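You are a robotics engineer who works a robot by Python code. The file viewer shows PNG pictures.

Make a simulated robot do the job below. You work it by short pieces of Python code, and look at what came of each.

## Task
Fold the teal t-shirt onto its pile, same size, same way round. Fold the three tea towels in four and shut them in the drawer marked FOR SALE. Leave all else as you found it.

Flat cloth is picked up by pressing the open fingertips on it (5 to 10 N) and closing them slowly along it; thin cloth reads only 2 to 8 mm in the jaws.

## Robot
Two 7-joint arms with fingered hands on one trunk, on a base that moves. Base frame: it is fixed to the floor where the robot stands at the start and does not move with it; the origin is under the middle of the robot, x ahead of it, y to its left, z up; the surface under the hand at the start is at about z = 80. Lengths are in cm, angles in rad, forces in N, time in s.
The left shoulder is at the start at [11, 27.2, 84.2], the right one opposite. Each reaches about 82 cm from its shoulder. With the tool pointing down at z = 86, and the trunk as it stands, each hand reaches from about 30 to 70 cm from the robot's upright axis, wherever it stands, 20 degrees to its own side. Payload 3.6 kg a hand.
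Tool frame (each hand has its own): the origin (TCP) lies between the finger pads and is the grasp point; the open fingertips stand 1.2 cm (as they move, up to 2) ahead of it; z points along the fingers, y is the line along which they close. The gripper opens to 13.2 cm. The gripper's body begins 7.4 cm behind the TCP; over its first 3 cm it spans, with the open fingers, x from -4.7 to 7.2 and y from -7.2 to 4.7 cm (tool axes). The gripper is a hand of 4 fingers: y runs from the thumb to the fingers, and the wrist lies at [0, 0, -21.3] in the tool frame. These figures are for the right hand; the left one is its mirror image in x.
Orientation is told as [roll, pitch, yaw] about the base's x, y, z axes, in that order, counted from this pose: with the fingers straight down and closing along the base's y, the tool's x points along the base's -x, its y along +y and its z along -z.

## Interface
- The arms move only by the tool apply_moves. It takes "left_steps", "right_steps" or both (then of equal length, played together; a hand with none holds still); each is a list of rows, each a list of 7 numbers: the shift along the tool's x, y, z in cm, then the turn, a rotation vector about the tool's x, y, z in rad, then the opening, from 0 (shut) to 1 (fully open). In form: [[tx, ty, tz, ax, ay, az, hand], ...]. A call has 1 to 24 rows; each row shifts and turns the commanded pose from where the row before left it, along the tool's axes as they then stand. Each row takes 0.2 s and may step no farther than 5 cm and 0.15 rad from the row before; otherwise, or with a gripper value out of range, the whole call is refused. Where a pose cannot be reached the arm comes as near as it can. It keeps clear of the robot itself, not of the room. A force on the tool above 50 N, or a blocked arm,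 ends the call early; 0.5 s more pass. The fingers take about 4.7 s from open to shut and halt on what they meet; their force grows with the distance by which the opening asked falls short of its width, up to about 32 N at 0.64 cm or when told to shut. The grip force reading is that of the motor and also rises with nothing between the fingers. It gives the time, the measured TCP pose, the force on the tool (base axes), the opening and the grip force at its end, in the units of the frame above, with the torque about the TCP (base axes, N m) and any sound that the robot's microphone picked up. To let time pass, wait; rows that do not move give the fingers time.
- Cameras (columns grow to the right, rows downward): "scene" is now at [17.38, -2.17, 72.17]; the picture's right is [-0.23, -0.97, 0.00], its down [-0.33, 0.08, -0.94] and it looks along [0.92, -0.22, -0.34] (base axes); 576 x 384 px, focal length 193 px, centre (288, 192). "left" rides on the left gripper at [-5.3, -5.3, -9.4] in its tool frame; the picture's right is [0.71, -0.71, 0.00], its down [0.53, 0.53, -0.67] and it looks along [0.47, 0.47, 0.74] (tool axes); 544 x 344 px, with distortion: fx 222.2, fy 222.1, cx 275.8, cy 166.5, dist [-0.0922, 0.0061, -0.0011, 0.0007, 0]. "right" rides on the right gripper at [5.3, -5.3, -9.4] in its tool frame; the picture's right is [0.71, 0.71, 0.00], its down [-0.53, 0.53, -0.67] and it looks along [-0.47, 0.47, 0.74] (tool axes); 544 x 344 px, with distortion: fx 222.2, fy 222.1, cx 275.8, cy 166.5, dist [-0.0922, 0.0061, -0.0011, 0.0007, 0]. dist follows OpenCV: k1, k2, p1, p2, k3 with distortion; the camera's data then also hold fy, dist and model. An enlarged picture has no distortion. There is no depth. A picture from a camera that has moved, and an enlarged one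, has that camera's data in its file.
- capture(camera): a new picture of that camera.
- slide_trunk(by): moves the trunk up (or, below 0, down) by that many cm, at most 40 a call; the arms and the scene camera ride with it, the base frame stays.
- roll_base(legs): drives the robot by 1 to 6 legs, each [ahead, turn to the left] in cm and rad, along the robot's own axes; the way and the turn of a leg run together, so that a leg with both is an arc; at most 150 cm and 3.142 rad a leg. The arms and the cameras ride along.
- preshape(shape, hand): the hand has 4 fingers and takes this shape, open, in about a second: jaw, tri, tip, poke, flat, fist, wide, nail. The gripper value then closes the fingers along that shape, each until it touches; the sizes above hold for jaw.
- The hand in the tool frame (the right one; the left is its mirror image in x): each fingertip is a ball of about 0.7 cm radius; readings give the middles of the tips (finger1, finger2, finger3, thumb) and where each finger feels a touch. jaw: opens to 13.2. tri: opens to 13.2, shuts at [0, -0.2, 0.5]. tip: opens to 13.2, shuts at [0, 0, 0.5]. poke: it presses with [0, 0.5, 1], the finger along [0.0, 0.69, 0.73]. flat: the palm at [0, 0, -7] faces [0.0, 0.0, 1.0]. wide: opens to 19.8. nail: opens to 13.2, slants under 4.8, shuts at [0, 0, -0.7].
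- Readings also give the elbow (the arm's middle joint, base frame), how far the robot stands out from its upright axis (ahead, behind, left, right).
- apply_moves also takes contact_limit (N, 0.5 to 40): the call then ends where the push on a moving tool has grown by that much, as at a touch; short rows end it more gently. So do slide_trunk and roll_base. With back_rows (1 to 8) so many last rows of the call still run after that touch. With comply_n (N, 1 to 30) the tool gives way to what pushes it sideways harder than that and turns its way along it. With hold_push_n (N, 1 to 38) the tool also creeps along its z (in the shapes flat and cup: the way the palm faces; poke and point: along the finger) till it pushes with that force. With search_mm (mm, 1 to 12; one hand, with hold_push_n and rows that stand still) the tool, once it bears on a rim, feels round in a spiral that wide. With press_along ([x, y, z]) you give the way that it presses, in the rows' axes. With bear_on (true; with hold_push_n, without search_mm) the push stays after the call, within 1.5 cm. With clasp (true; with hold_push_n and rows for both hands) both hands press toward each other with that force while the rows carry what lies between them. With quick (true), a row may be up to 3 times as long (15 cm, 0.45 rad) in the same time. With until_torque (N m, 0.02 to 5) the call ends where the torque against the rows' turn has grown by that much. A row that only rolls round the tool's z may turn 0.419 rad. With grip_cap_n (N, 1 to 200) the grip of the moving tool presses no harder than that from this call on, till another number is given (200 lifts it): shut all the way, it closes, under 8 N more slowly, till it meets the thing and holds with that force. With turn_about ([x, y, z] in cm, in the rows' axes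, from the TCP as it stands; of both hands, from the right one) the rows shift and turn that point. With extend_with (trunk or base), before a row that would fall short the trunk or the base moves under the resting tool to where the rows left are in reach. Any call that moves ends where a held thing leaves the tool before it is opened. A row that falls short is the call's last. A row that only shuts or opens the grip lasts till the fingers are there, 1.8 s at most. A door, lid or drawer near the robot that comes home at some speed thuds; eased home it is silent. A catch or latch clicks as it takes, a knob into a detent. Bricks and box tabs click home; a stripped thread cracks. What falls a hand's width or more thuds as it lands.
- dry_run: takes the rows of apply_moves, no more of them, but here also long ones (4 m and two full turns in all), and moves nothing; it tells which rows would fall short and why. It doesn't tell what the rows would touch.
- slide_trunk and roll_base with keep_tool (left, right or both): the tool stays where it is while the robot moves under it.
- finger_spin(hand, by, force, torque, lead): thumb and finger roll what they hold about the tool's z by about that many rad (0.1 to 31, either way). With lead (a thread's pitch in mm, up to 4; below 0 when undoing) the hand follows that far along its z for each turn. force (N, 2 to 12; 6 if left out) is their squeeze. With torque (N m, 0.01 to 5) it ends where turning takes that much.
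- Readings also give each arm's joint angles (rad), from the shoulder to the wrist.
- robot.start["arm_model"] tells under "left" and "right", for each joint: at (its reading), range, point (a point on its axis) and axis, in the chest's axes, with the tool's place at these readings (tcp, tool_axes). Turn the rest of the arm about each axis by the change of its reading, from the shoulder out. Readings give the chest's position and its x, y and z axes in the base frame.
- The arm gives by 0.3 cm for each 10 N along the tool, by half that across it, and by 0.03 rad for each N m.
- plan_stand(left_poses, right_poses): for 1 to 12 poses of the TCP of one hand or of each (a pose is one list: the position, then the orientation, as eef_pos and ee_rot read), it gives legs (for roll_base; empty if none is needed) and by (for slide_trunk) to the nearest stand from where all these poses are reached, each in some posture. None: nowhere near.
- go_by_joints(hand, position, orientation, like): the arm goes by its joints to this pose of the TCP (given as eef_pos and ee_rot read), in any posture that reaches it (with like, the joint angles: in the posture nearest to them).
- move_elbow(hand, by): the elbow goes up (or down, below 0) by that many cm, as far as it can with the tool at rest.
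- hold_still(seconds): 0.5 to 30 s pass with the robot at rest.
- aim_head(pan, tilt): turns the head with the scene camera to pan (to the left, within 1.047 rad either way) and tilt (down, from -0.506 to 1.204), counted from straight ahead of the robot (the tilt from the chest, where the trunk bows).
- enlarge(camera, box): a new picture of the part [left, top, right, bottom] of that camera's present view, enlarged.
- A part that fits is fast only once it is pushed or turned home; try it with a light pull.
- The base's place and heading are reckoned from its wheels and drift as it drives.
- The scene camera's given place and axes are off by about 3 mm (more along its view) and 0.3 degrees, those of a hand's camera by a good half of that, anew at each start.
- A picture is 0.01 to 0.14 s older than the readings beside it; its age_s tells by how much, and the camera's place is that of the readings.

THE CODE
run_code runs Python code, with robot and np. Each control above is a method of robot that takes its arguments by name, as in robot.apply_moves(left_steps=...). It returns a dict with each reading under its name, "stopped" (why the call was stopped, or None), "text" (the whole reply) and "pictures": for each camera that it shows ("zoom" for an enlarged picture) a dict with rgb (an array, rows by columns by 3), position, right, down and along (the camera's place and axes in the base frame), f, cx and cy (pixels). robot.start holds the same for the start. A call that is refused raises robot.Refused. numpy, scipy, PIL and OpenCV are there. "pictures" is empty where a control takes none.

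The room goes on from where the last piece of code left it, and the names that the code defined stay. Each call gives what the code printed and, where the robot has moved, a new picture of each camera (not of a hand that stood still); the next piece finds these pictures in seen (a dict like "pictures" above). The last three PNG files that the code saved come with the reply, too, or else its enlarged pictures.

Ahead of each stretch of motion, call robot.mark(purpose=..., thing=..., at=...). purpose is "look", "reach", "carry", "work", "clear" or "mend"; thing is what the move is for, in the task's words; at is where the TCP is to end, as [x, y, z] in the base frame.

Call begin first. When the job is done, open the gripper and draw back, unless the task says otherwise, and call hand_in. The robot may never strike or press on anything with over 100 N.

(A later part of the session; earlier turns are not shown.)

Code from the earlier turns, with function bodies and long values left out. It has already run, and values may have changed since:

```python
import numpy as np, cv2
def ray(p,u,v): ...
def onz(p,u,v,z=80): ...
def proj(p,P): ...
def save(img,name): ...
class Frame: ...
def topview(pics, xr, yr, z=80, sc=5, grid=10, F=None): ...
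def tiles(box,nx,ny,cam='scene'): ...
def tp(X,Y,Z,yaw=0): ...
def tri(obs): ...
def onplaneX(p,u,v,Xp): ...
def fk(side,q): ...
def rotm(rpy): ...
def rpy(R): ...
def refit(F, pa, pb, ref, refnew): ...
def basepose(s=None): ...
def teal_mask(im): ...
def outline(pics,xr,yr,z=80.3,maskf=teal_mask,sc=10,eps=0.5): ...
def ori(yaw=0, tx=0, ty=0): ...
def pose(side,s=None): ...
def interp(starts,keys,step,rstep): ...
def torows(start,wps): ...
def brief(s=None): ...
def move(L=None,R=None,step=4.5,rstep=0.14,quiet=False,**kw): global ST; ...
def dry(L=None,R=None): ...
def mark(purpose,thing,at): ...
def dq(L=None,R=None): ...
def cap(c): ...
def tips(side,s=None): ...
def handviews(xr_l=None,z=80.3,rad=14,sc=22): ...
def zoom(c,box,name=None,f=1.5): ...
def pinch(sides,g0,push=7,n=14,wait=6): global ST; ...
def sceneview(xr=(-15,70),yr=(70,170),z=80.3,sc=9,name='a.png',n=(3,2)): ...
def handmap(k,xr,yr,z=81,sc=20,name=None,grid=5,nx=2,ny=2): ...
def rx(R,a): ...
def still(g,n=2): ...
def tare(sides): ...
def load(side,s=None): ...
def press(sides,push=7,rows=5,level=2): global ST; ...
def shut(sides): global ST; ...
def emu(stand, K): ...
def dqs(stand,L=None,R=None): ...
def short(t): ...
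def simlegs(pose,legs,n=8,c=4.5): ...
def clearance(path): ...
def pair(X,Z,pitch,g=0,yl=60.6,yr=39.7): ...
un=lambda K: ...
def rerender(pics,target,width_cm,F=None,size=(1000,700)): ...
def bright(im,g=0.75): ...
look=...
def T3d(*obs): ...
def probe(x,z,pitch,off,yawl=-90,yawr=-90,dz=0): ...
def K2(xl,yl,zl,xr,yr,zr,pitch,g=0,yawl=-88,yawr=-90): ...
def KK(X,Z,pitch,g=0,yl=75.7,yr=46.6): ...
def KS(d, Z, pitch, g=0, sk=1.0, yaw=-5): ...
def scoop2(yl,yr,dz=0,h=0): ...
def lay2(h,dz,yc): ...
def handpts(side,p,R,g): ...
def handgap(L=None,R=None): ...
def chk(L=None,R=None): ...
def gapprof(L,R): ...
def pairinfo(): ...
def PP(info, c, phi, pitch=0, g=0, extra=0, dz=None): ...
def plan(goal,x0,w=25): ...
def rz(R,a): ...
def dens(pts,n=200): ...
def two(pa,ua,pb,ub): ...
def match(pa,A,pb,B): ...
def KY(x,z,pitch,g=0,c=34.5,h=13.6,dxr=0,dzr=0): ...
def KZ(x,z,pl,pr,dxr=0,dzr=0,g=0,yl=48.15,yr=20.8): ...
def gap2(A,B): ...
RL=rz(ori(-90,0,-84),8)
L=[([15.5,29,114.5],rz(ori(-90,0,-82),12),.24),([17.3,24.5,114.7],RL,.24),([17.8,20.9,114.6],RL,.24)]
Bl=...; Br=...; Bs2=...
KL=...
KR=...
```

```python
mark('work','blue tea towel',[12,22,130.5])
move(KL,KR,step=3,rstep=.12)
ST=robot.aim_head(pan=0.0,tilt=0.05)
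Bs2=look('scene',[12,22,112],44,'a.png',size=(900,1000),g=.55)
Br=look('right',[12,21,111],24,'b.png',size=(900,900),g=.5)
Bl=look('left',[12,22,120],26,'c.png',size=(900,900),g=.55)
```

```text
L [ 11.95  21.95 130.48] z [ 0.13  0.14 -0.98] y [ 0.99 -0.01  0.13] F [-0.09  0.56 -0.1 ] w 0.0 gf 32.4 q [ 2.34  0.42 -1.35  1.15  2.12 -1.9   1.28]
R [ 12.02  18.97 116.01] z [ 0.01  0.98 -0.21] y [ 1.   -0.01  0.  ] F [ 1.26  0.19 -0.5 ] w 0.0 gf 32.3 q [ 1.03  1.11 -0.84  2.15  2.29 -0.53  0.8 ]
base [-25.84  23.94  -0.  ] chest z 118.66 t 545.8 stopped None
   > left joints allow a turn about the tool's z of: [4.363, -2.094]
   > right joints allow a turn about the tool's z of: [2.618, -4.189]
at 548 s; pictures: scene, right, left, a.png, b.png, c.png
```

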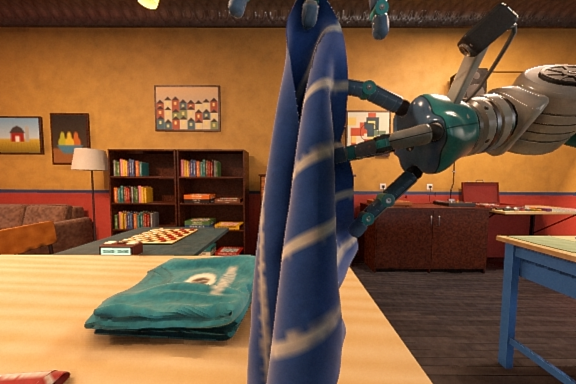

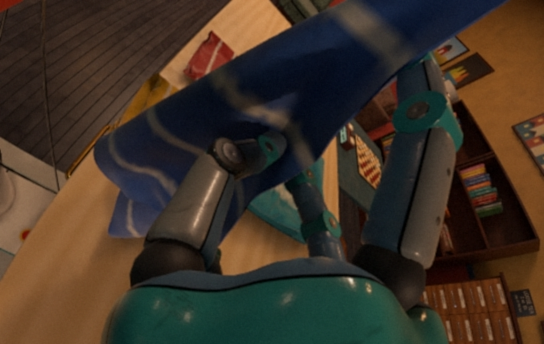

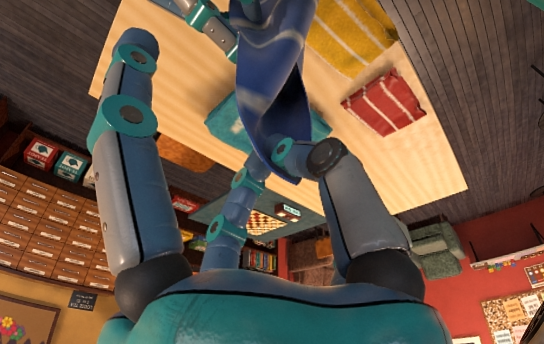

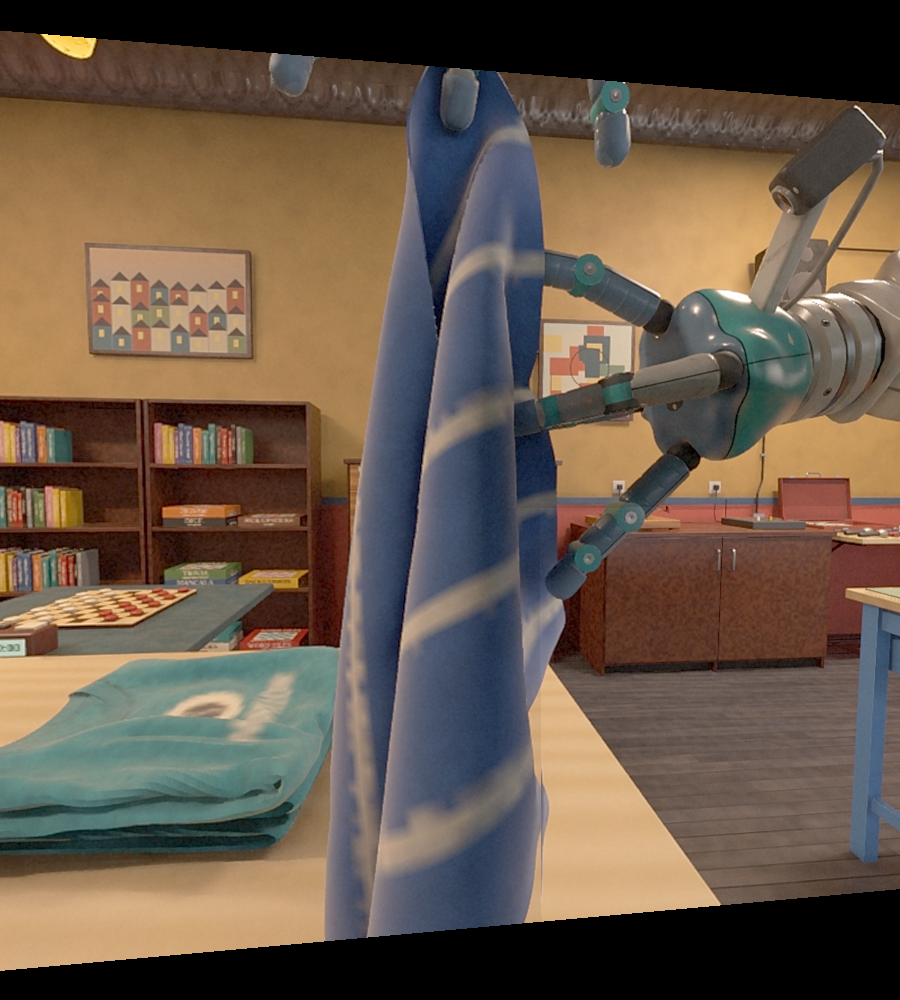

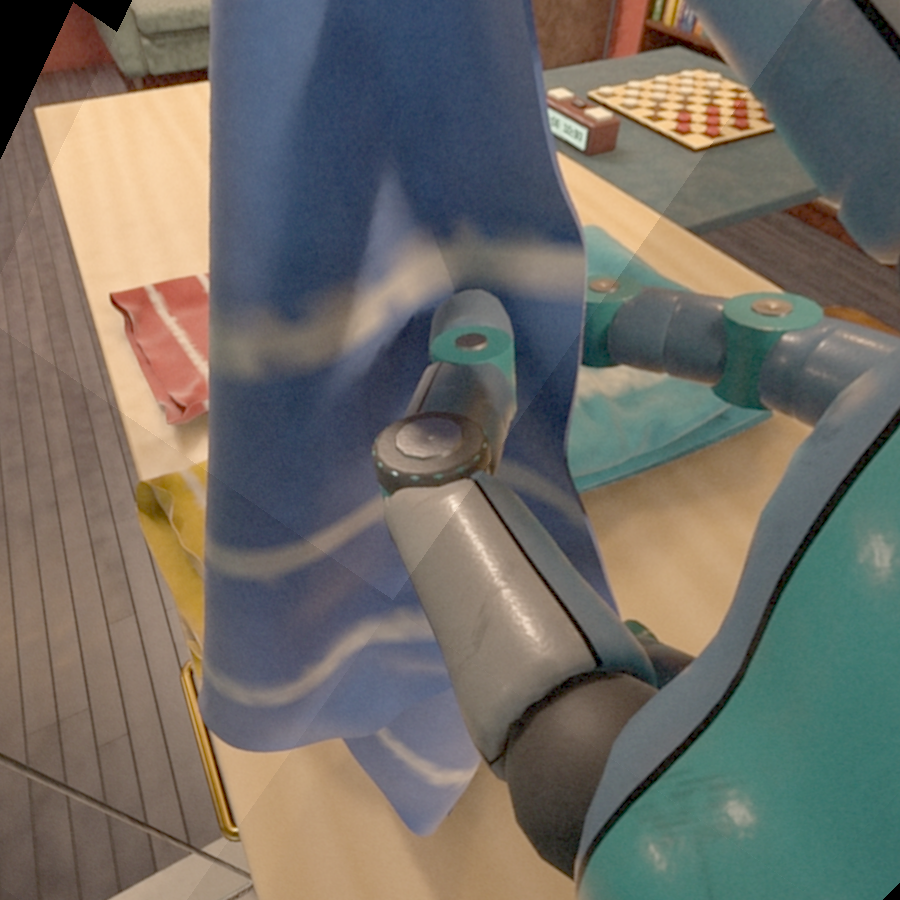

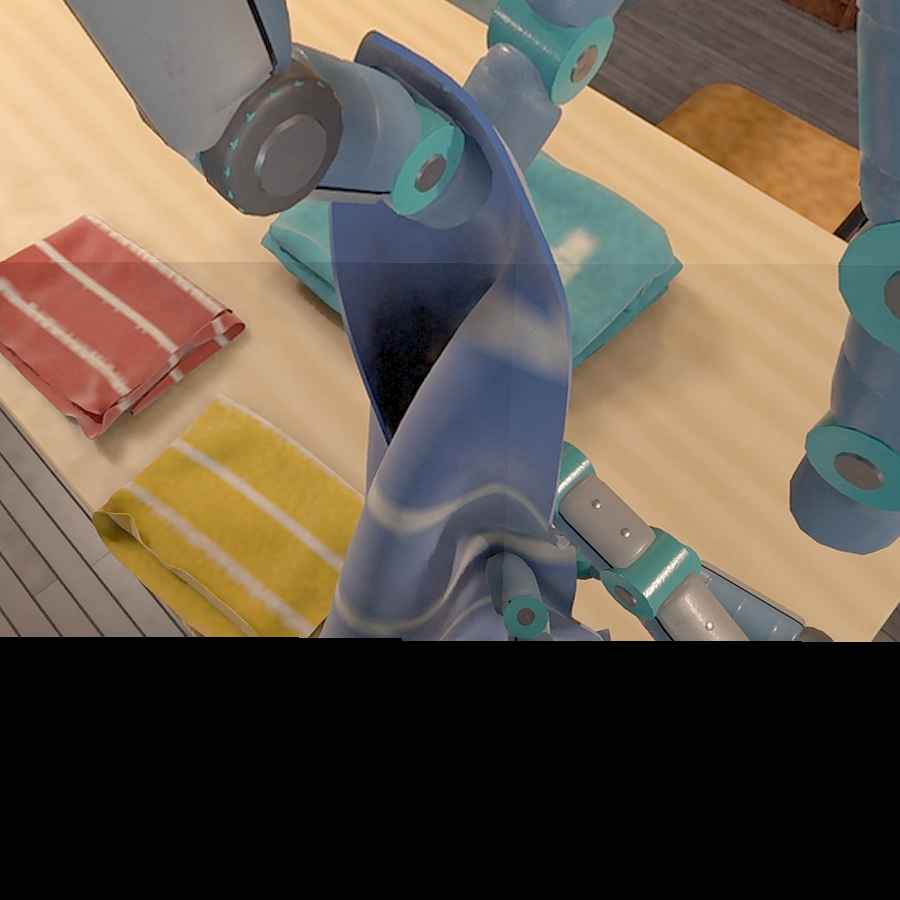

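```python
RR=ori(-90,0,78)
mark('reach','blue tea towel',[12,17.5,104])
move(None,[([12,19,115.9],RR,0)],grip_cap_n=1.5,quiet=True)
move(None,[([12,18.4,109.5],RR,0)],step=1.1,contact_limit=9,grip_cap_n=1.5)
Bs2=look('scene',[12,19,106],26,'a.png',size=(900,900),g=.55)
Br=look('right',[12,19.5,107],18,'b.png',size=(900,900),g=.5)
```

```text
L [ 11.99  21.91 130.12] z [ 0.13  0.14 -0.98] y [ 0.99 -0.01  0.13] F [-0.18  0.26 -2.6 ] w 0.0 gf 31.6 q [ 2.33  0.42 -1.35  1.16  2.12 -1.89  1.29]
R [ 11.97  18.77 113.33] z [ 0.    0.98 -0.2 ] y [ 1. -0. -0.] F [1.27 0.55 2.  ] w 0.0 gf 1.5 q [ 0.95  1.08 -0.84  2.14  2.27 -0.54  0.73]
base [-25.84  23.94  -0.  ] chest z 118.67 t 551.1 stopped stopped in row 4 (right hand): the force on the tool changed by as much as was asked; the commanded pose now lies on the row's line, as far along as the tool got
   > right joints allow a turn about the tool's z of: [2.793, -4.014]
   > stopped in row 4 (right hand): the force on the tool changed by as much as was asked; the commanded pose now lies on the row's line, as far along as the tool got
at 553 s; pictures: scene, right, left, a.png, b.png
```

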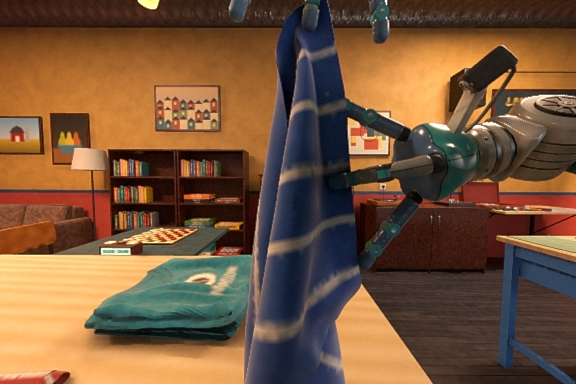

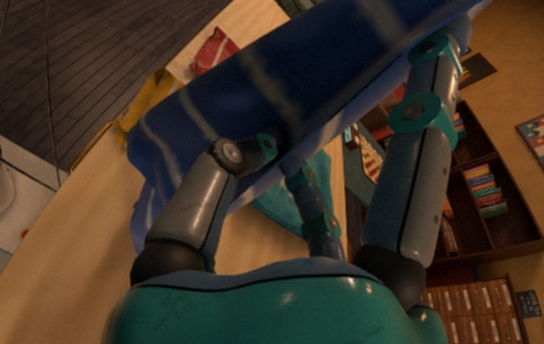

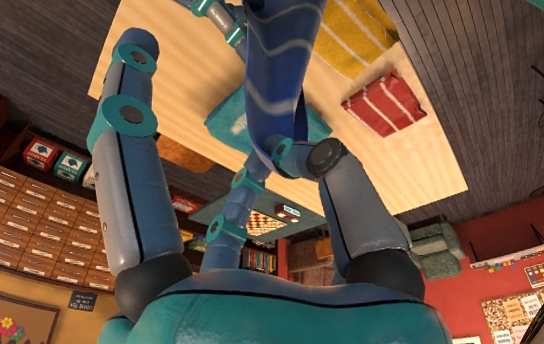

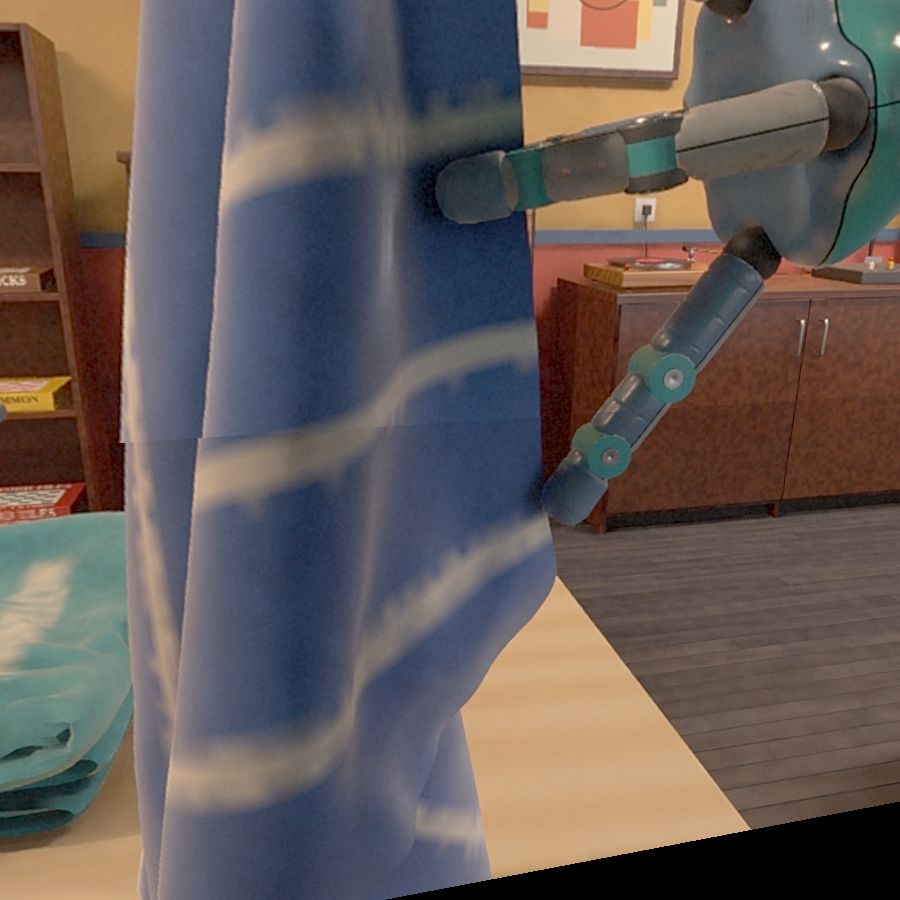

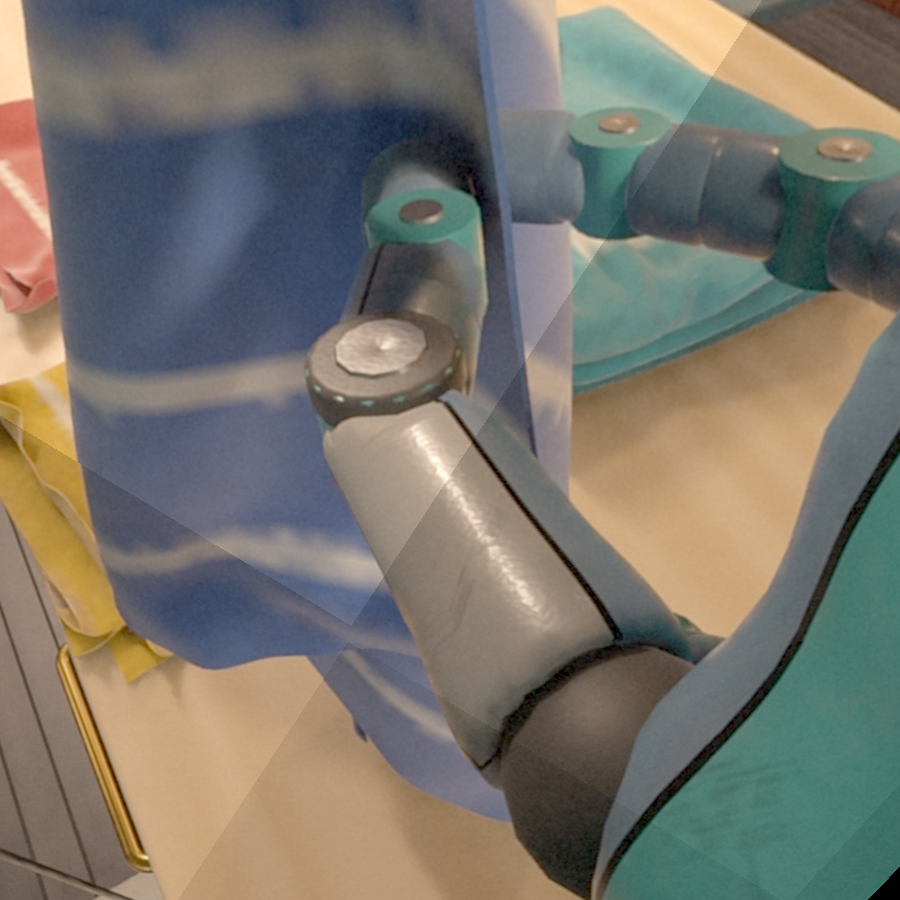

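```python
move(None,[([12,18.2,108],RR,0)],step=1.1,contact_limit=9,grip_cap_n=1.5)
Bs2=look('scene',[12,19,105],26,'a.png',size=(900,900),g=.55)
Br=look('right',[12,19.5,106],18,'b.png',size=(900,900),g=.5)
```

```text
L [ 12.04  21.89 129.87] z [ 0.13  0.14 -0.98] y [ 0.99 -0.01  0.13] F [-0.   0.5 -0.6] w 0.0 gf 32.2 q [ 2.33  0.42 -1.35  1.17  2.12 -1.89  1.29]
R [ 12.03  18.67 112.1 ] z [ 0.    0.98 -0.2 ] y [ 1. -0.  0.] F [ 0.92  0.07 -0.6 ] w 0.0 gf 1.5 q [ 0.92  1.07 -0.84  2.13  2.25 -0.54  0.71]
base [-25.84  23.94  -0.  ] chest z 118.67 t 555.2 stopped stopped in row 3 (right hand): the force on the tool changed by as much as was asked; the commanded pose now lies on the row's line, as far along as the tool got
   > right joints allow a turn about the tool's z of: [2.793, -4.014]
   > stopped in row 3 (right hand): the force on the tool changed by as much as was asked; the commanded pose now lies on the row's line, as far along as the tool got
at 556 s; pictures: scene, right, left, a.png, b.png
```

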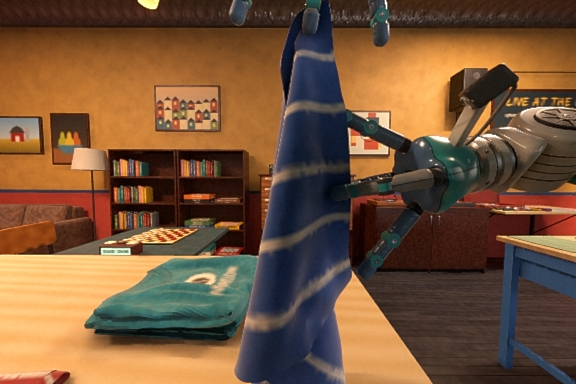

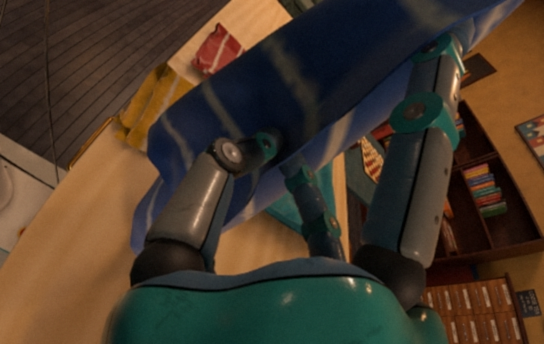

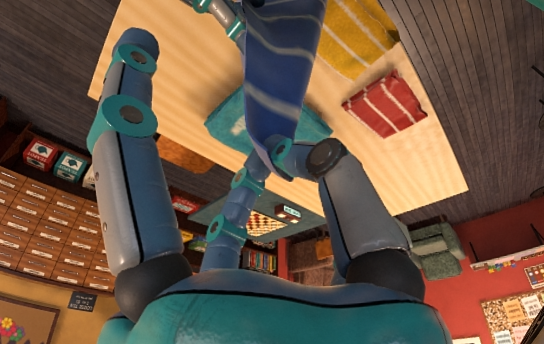

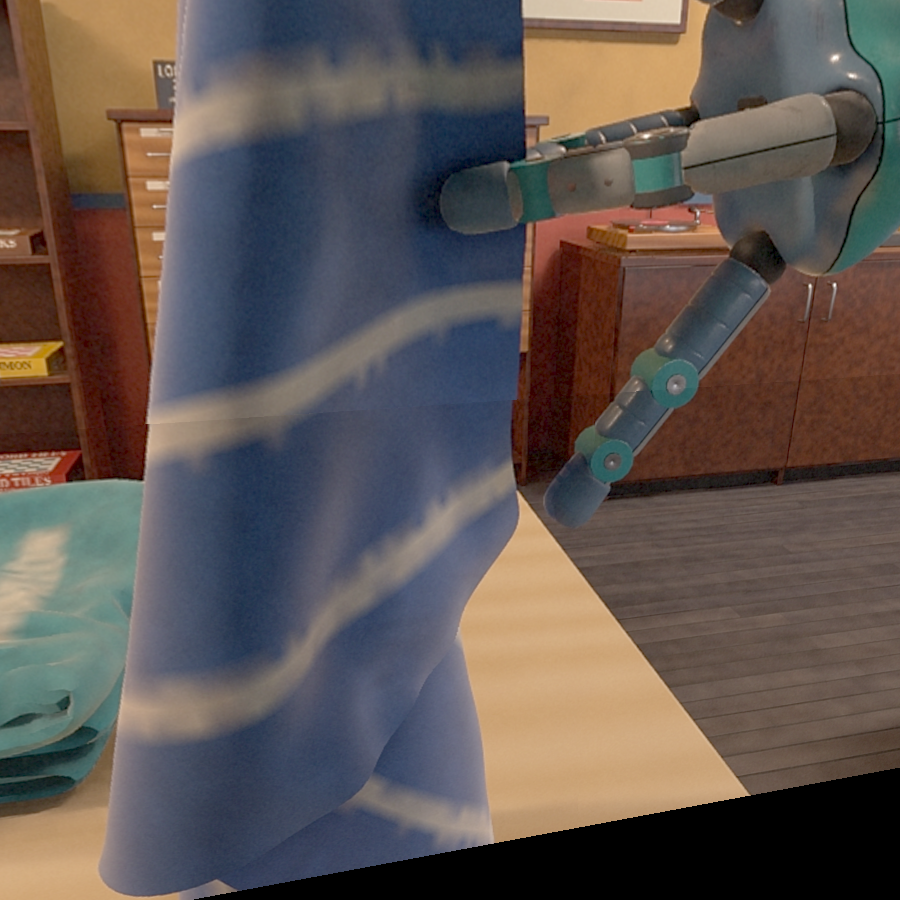

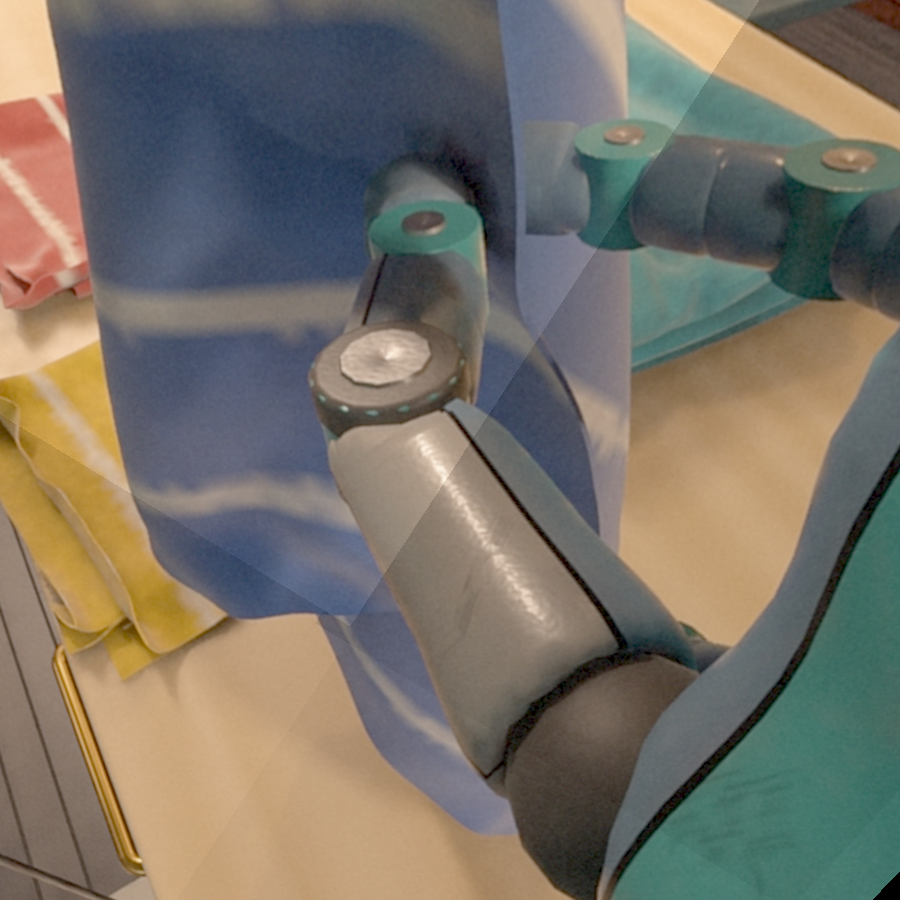

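```python
p=pose('right')[0]
move(None,[(p,RR,.085),(p,RR,.085),([12.1,18.9,107.5],RR,.085)],step=1.2,contact_limit=6,grip_cap_n=200)
Bs2=look('scene',[12,19,105],22,'a.png',size=(900,900),g=.55)
Br=look('right',[12,19.5,105],16,'b.png',size=(900,900),g=.5)
```

```text
L [ 12.01  21.86 129.77] z [ 0.13  0.14 -0.98] y [ 0.99 -0.01  0.13] F [ 0.1  0.3 -0.1] w 0.0 gf 32.2 q [ 2.33  0.42 -1.35  1.17  2.12 -1.89  1.29]
R [ 12.06  18.89 107.53] z [-0.    0.98 -0.21] y [1. 0. 0.] F [ 1.    0.51 -0.6 ] w 1.18 gf 0.1 q [ 0.83  1.01 -0.86  2.09  2.21 -0.55  0.61]
base [-25.84  23.94  -0.  ] chest z 118.67 t 559.2 stopped None
   > right joints allow a turn about the tool's z of: [2.967, -3.84]
at 560 s; pictures: scene, right, a.png, b.png
```

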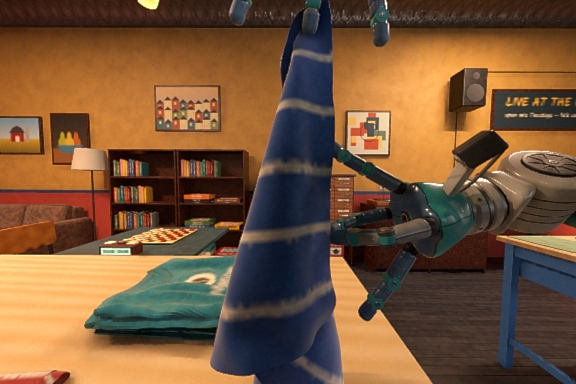

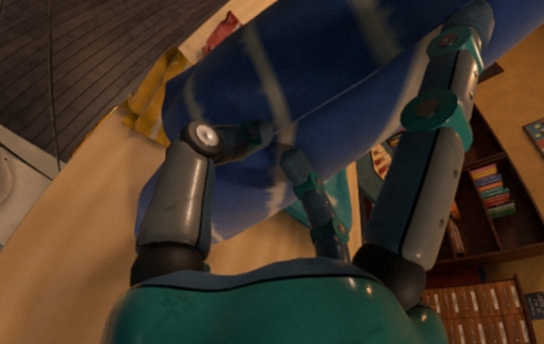

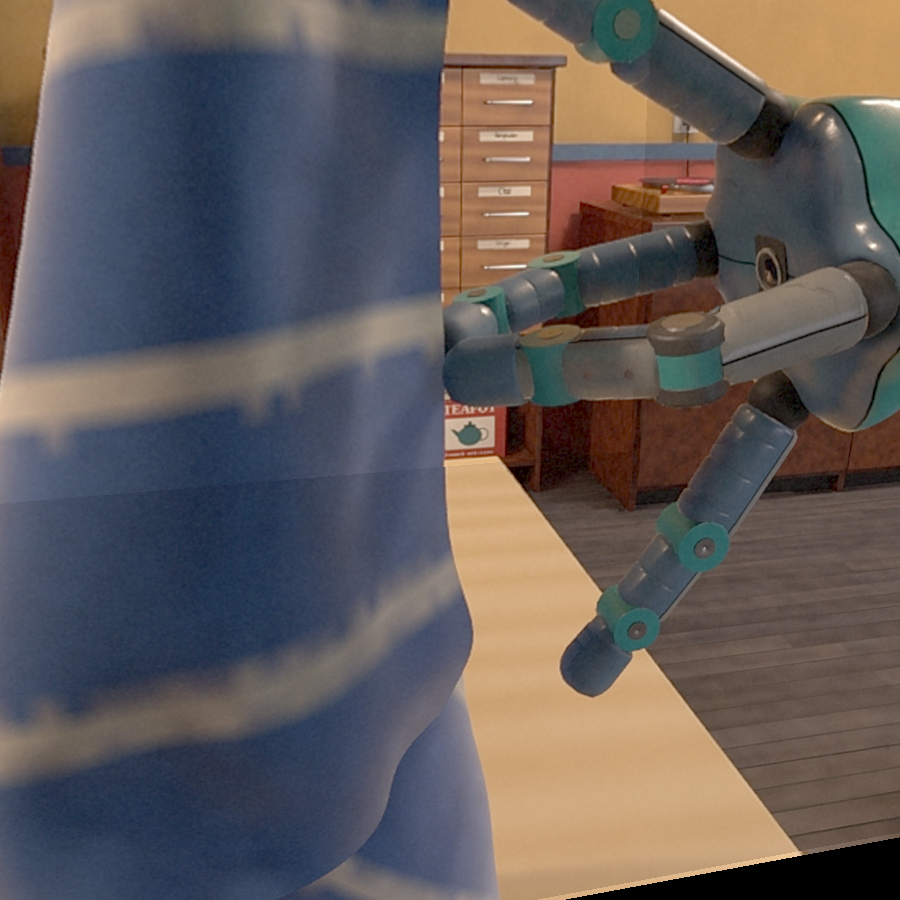

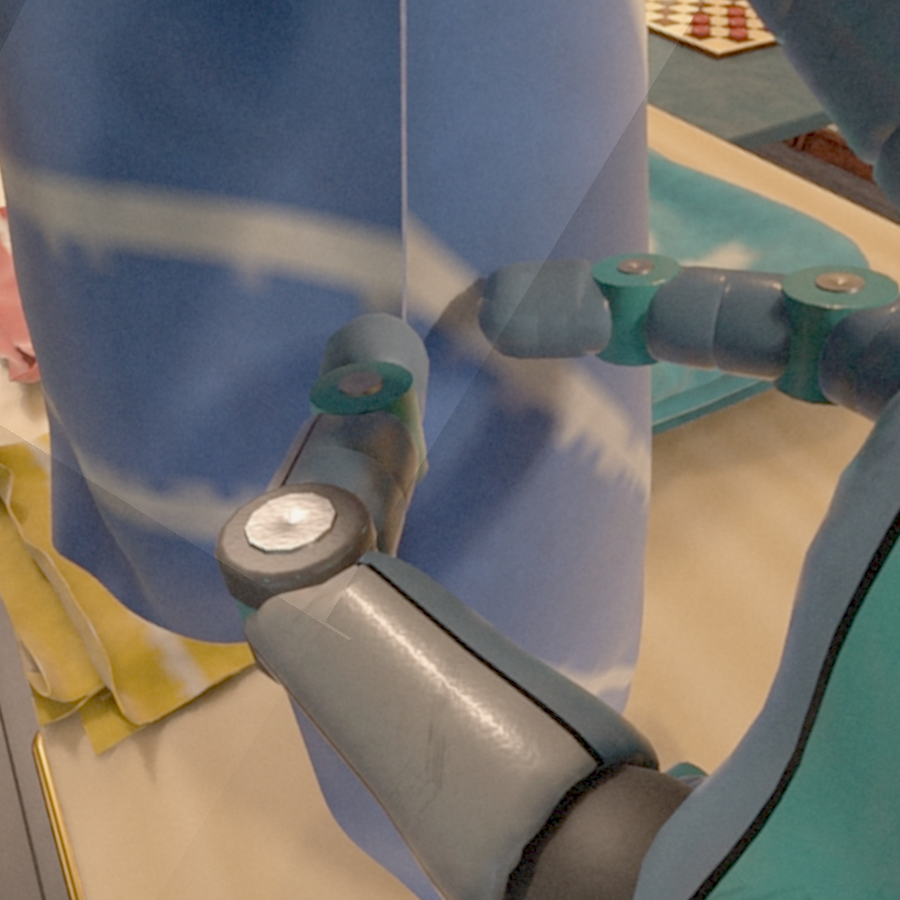

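```python
RR=ori(-90,0,86)
mark('mend','blue tea towel',[12.3,21,100])
move(None,[([12,15.5,102.5],RR,.27)],step=2.5)
ST=robot.aim_head(pan=0.0,tilt=0.3)
Bs2=look('scene',[12,20,100],20,'a.png',size=(900,900),g=.55)
Br=look('right',[12,20.5,100],16,'b.png',size=(900,900),g=.5)
Bl=look('left',[12,21,104],24,'c.png',size=(900,900),g=.55)
```

```text
L [ 11.99  21.83 129.78] z [ 0.13  0.14 -0.98] y [ 0.99 -0.01  0.13] F [0.11 0.66 0.2 ] w 0.0 gf 32.2 q [ 2.33  0.42 -1.35  1.17  2.12 -1.89  1.29]
R [ 12.    15.47 102.51] z [-0.    1.   -0.07] y [1. 0. 0.] F [ 0.98  0.15 -0.8 ] w 3.57 gf 0.0 q [ 0.51  0.92 -0.68  1.99  2.35 -0.7   0.26]
base [-25.83  23.93  -0.  ] chest z 118.66 t 560.7 stopped None
   > right joints allow a turn about the tool's z of: [3.142, -3.491]
at 562 s; pictures: scene, right, a.png, b.png, c.png
```

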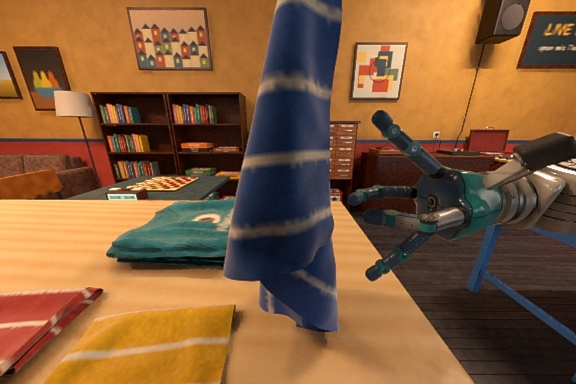

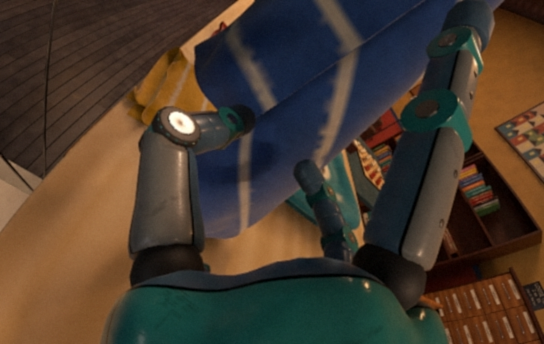

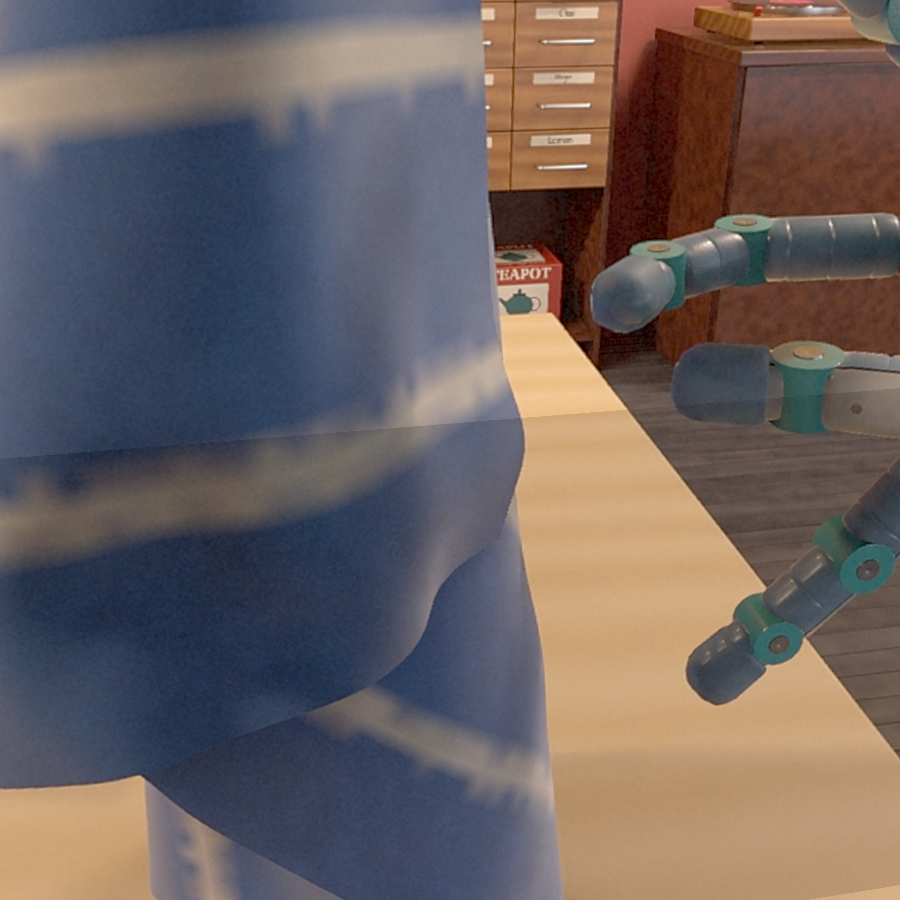

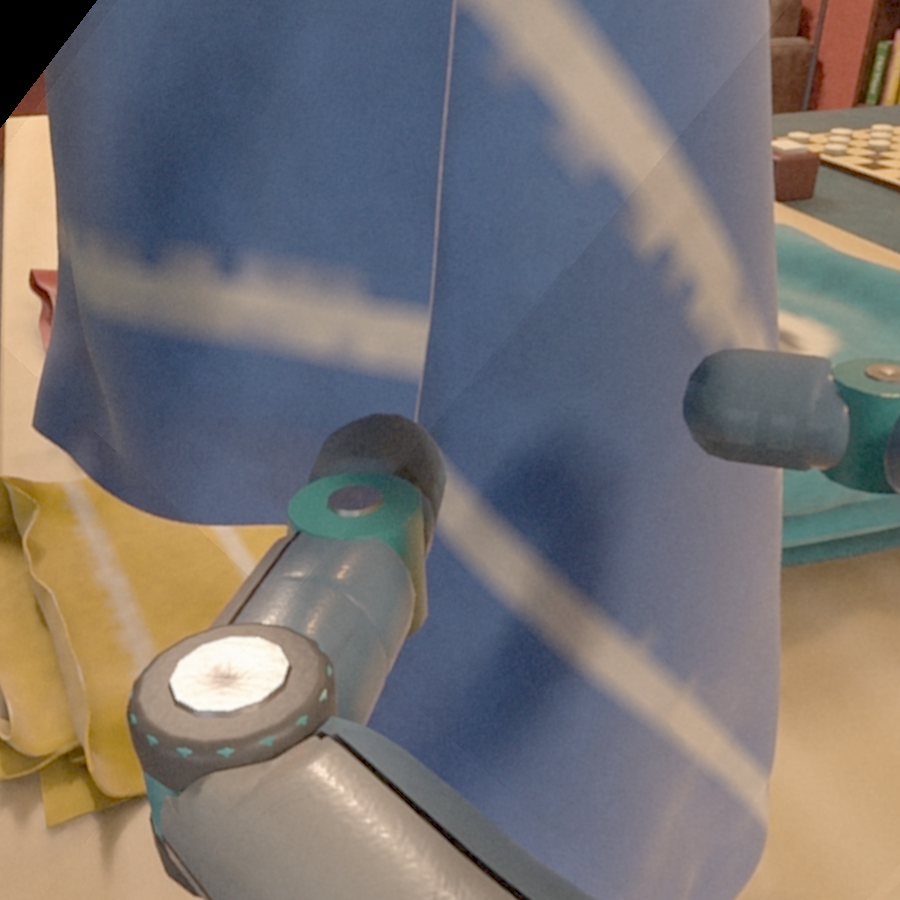

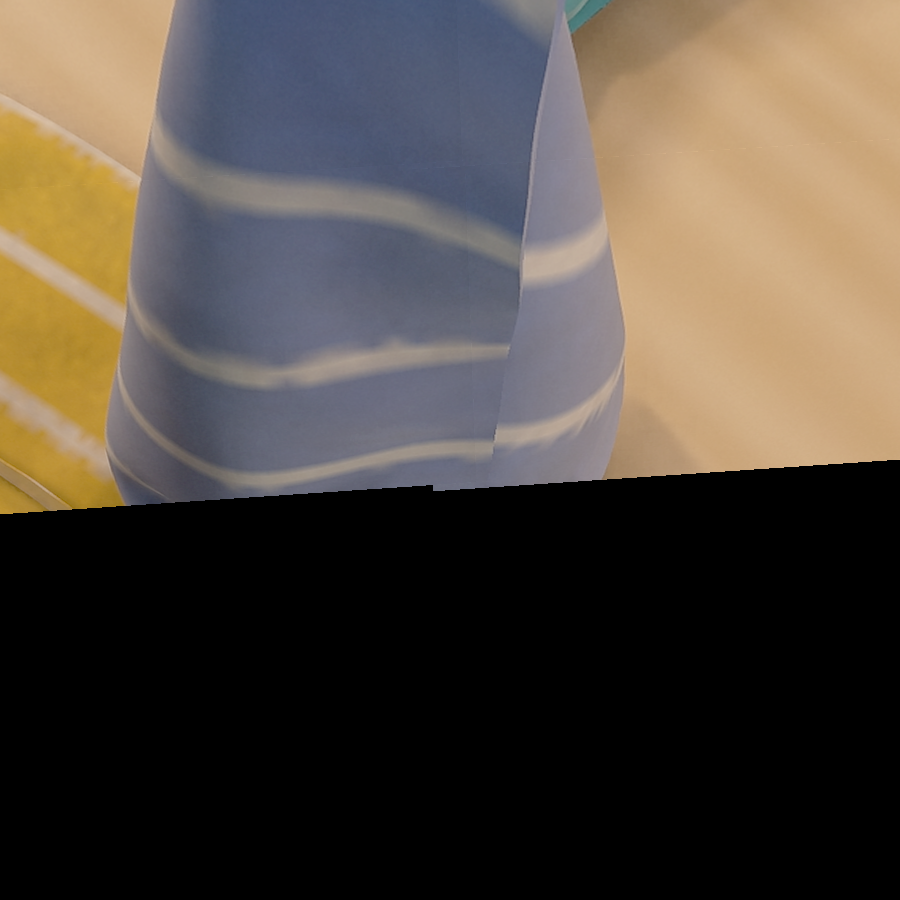

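```python
print('s5');T3d((Bs2,502,370),(Br,425,345)); print('s4');T3d((Bs2,481,55),(Bl,495,447))
match(Br,[(448,100),(438,220),(418,405)],Bs2,[(481,0),(487,180),(497,320),(505,380),(524,445),(515,490),(497,540),(440,590)])
print('bottom'); match(Br,[(35,427),(100,485),(180,520),(285,525)],Bs2,[(-100,790),(0,788),(140,775),(300,715),(380,682),(415,650),(440,590),(497,540)])
for X in (11,12,13): print(X,[np.round(onplaneX(Bs2,*uv,X),1) for uv in [(524,445),(497,540),(440,590),(415,650)]])
print('rear',[np.round(onplaneX(Bs2,530,600,X),1) for X in (15,17)])
Br2=look('right',[12,20.5,99],8,'b.png',size=(900,900),g=.45)
```

```text
s5
[ 11.01  19.17 102.49] [0.22 0.22]
s4
[ 11.88  19.48 108.31] [0.05 0.05]
(448, 100) [ 11.5  19.4 106.2] err 0.02 [487. 175.] range [ 11.5  19.3 106.2] [ 11.5  19.4 106.1]
(438, 220) [ 11.3  19.3 104.6] err 0.01 [492. 257.] range [ 11.3  19.2 104.6] [ 11.3  19.3 104.5]
(418, 405) [ 10.9  19.  101.8] err 0.01 [508. 390.] range [ 10.9  19.  101.8] [ 10.9  19.  101.8]
bottom
(35, 427) [ 4.8 27.6 98.3] err 0.00 [ 65. 782.] range [ 4.8 28.1 98.1] [  5.4  20.5 101.8]
(100, 485) [ 6.  26.  97.4] err 0.00 [173. 763.] range [ 5.9 26.8 97. ] [  6.1  20.6 100.5]
(180, 520) [ 7.5 26.1 96.1] err 0.00 [183. 759.] range [ 7.5 27.  95.5] [ 7.3 20.6 99.6]
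(285, 525) [10.4 29.1 93.3] err 0.01 [ 62. 782.] range [10.5 29.7 93. ] [ 8.8 19.7 99.7]
11 [array([ 11. ,  18.6, 100.5]), array([11. , 19.1, 98.2]), array([11. , 20.4, 97. ]), array([11. , 21. , 95.4])]
12 [array([ 12. ,  18.3, 100. ]), array([12. , 18.9, 97.5]), array([12. , 20.2, 96.3]), array([12. , 20.9, 94.6])]
13 [array([13. , 18. , 99.5]), array([13. , 18.6, 96.9]), array([13. , 20.1, 95.6]), array([13. , 20.7, 93.9])]
rear [array([15. , 17.2, 93.6]), array([17. , 16.6, 92.2])]
at 562 s; pictures: b.png
```

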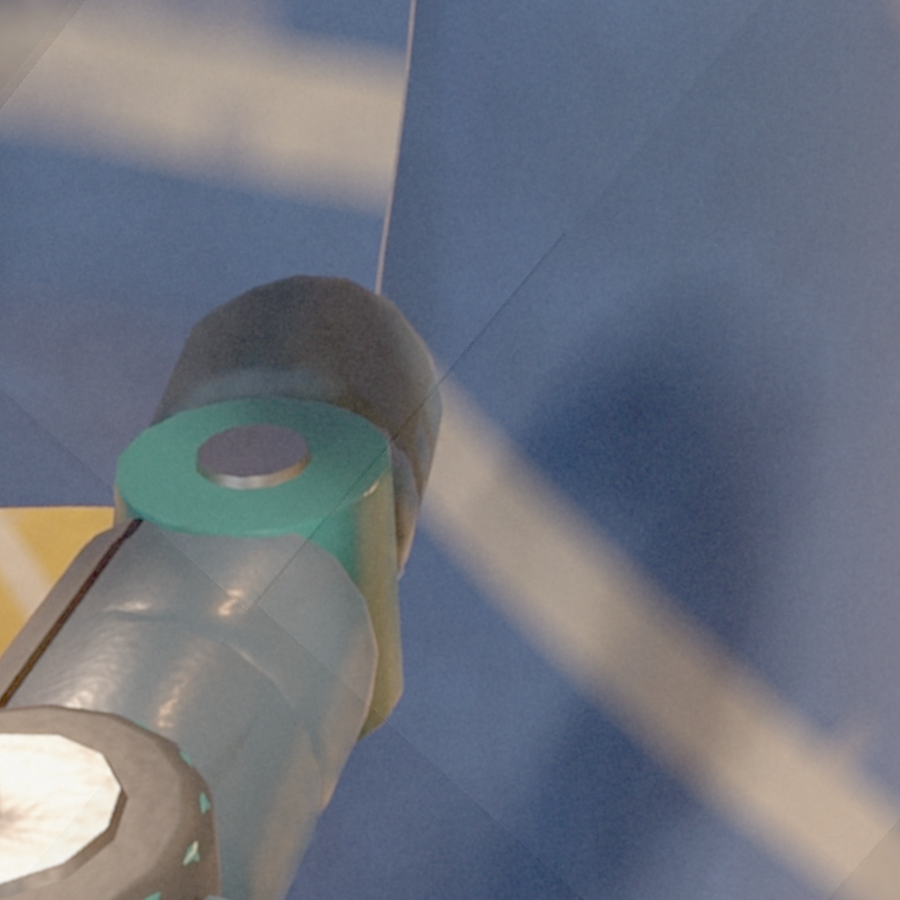

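```python
RR=rz(ori(-90,0,84),12)
move(None,[([10.9,17.8,101.6],rz(ori(-90,0,85),6),.27),([10.3,20.6,100.9],RR,.27)],step=1.6)
Bs2=look('scene',[11,20,100],16,'a.png',size=(900,900),g=.55)
Br=look('right',[10.5,20.5,100],12,'b.png',size=(900,900),g=.5)
```

```text
L [ 11.99  21.85 129.78] z [ 0.13  0.14 -0.98] y [ 0.99 -0.01  0.13] F [-0.12  0.34 -0.1 ] w 0.0 gf 32.1 q [ 2.33  0.42 -1.35  1.17  2.12 -1.89  1.29]
R [ 10.31  20.62 100.95] z [-0.2   0.97 -0.1 ] y [0.98 0.21 0.  ] F [ 0.64  0.03 -0.2 ] w 3.57 gf 0.0 q [ 0.66  0.78 -0.82  1.86  2.33 -0.83  0.23]
base [-25.84  23.94  -0.  ] chest z 118.64 t 563.1 stopped None
   > right joints allow a turn about the tool's z of: [3.142, -3.491]
at 565 s; pictures: scene, right, a.png, b.png
```

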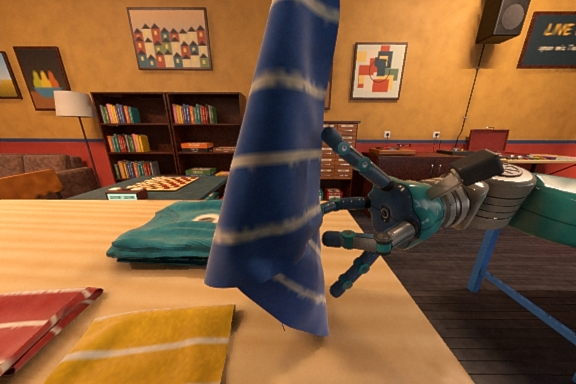

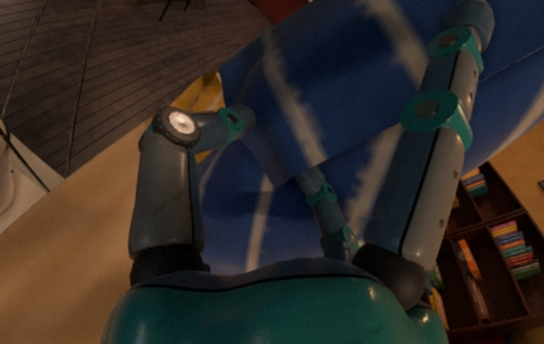

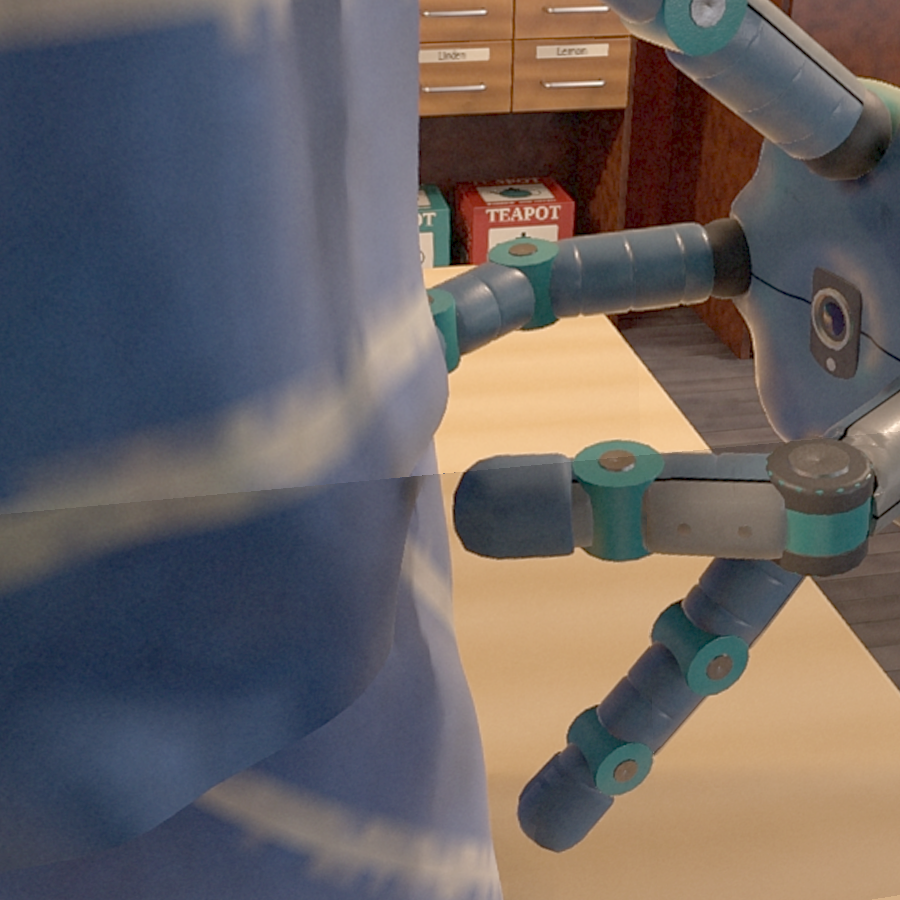

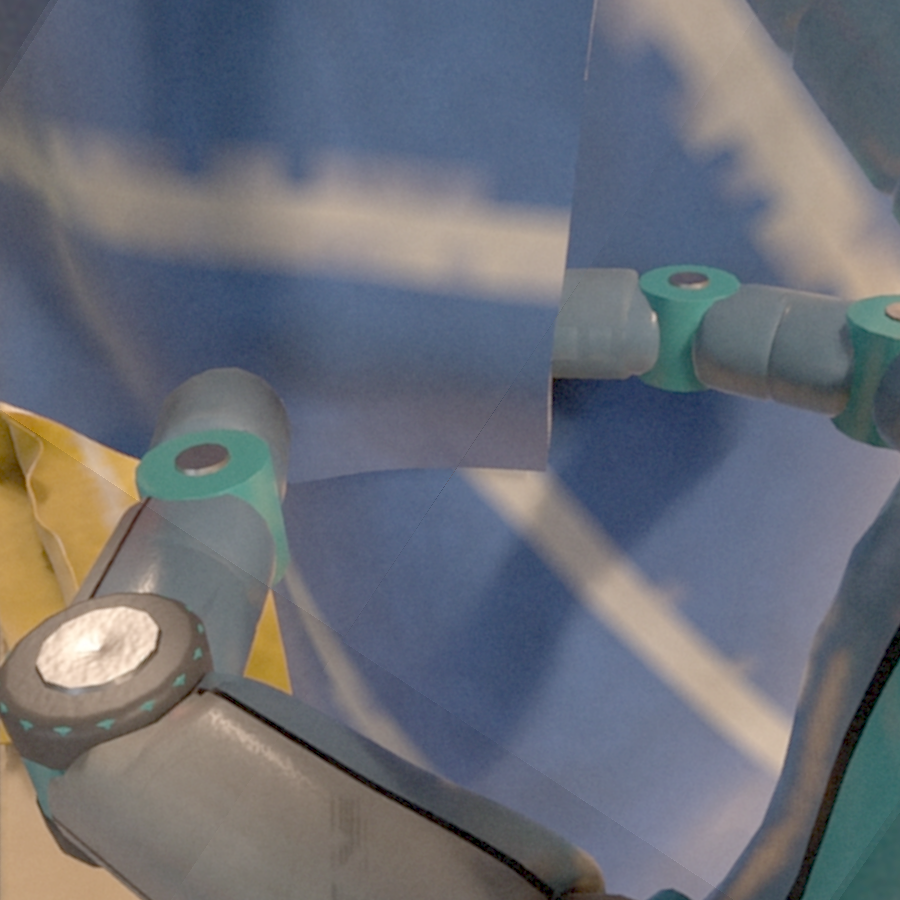

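```python
print('s5');T3d((Bs2,428,322),(Br,563,255))
match(Br,[(590,50),(575,170),(552,370),(545,470)],Bs2,[(418,0),(418,250),(440,340),(447,400),(436,440),(415,500),(402,560),(388,660),(340,712)])
print('bottom');match(Br,[(545,470),(450,467),(370,472),(290,482),(130,455),(10,403)],Bs2,[(436,440),(415,500),(402,560),(388,660),(340,712),(250,770),(110,850),(0,870)])
print(np.round(tips('right'),1))
```

```text
s5
[ 11.81  20.3  102.39] [0.24 0.24]
(590, 50) [ 12.   20.3 104.9] err 0.02 [418. 160.] range [ 12.   20.3 104.9] [ 12.1  20.4 104.9]
(575, 170) [ 12.   20.4 103.6] err 0.02 [418. 238.] range [ 12.   20.3 103.6] [ 12.   20.4 103.6]
(552, 370) [ 11.7  20.  101.3] err 0.01 [443. 370.] range [ 11.6  19.9 101.3] [ 11.7  20.  101.2]
(545, 470) [11.8 20.2 99.5] err 0.01 [432. 453.] range [11.7 20.  99.7] [11.9 20.4 99.4]
bottom
(545, 470) [11.8 20.2 99.5] err 0.01 [432. 453.] range [11.7 20.  99.7] [11.9 20.4 99.4]
(450, 467) [10.5 20.6 99.6] err 0.02 [420. 485.] range [10.4 20.4 99.8] [10.6 20.8 99.4]
(370, 472) [ 9.5 21.  99.6] err 0.01 [411. 518.] range [ 9.5 20.8 99.7] [ 9.6 21.1 99.5]
(290, 482) [ 8.5 21.3 99.5] err 0.00 [403. 558.] range [ 8.4 21.1 99.6] [ 8.5 21.5 99.3]
(130, 455) [  6.5  21.6 100.2] err 0.02 [398. 591.] range [  6.5  21.5 100.3] [ 6.3 27.8 96.1]
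(10, 403) [  5.3  21.8 101.2] err 0.01 [400. 578.] range [  5.3  21.6 101.3] [ 4.5 27.4 98. ]
[[ 10.3  20.7 110.4]
 [ 12.5  21.6 101. ]
 [ 10.8  18.8  91.5]
 [  7.8  20.6 100.9]]
at 565 s; pictures: none, as the robot has not moved
```

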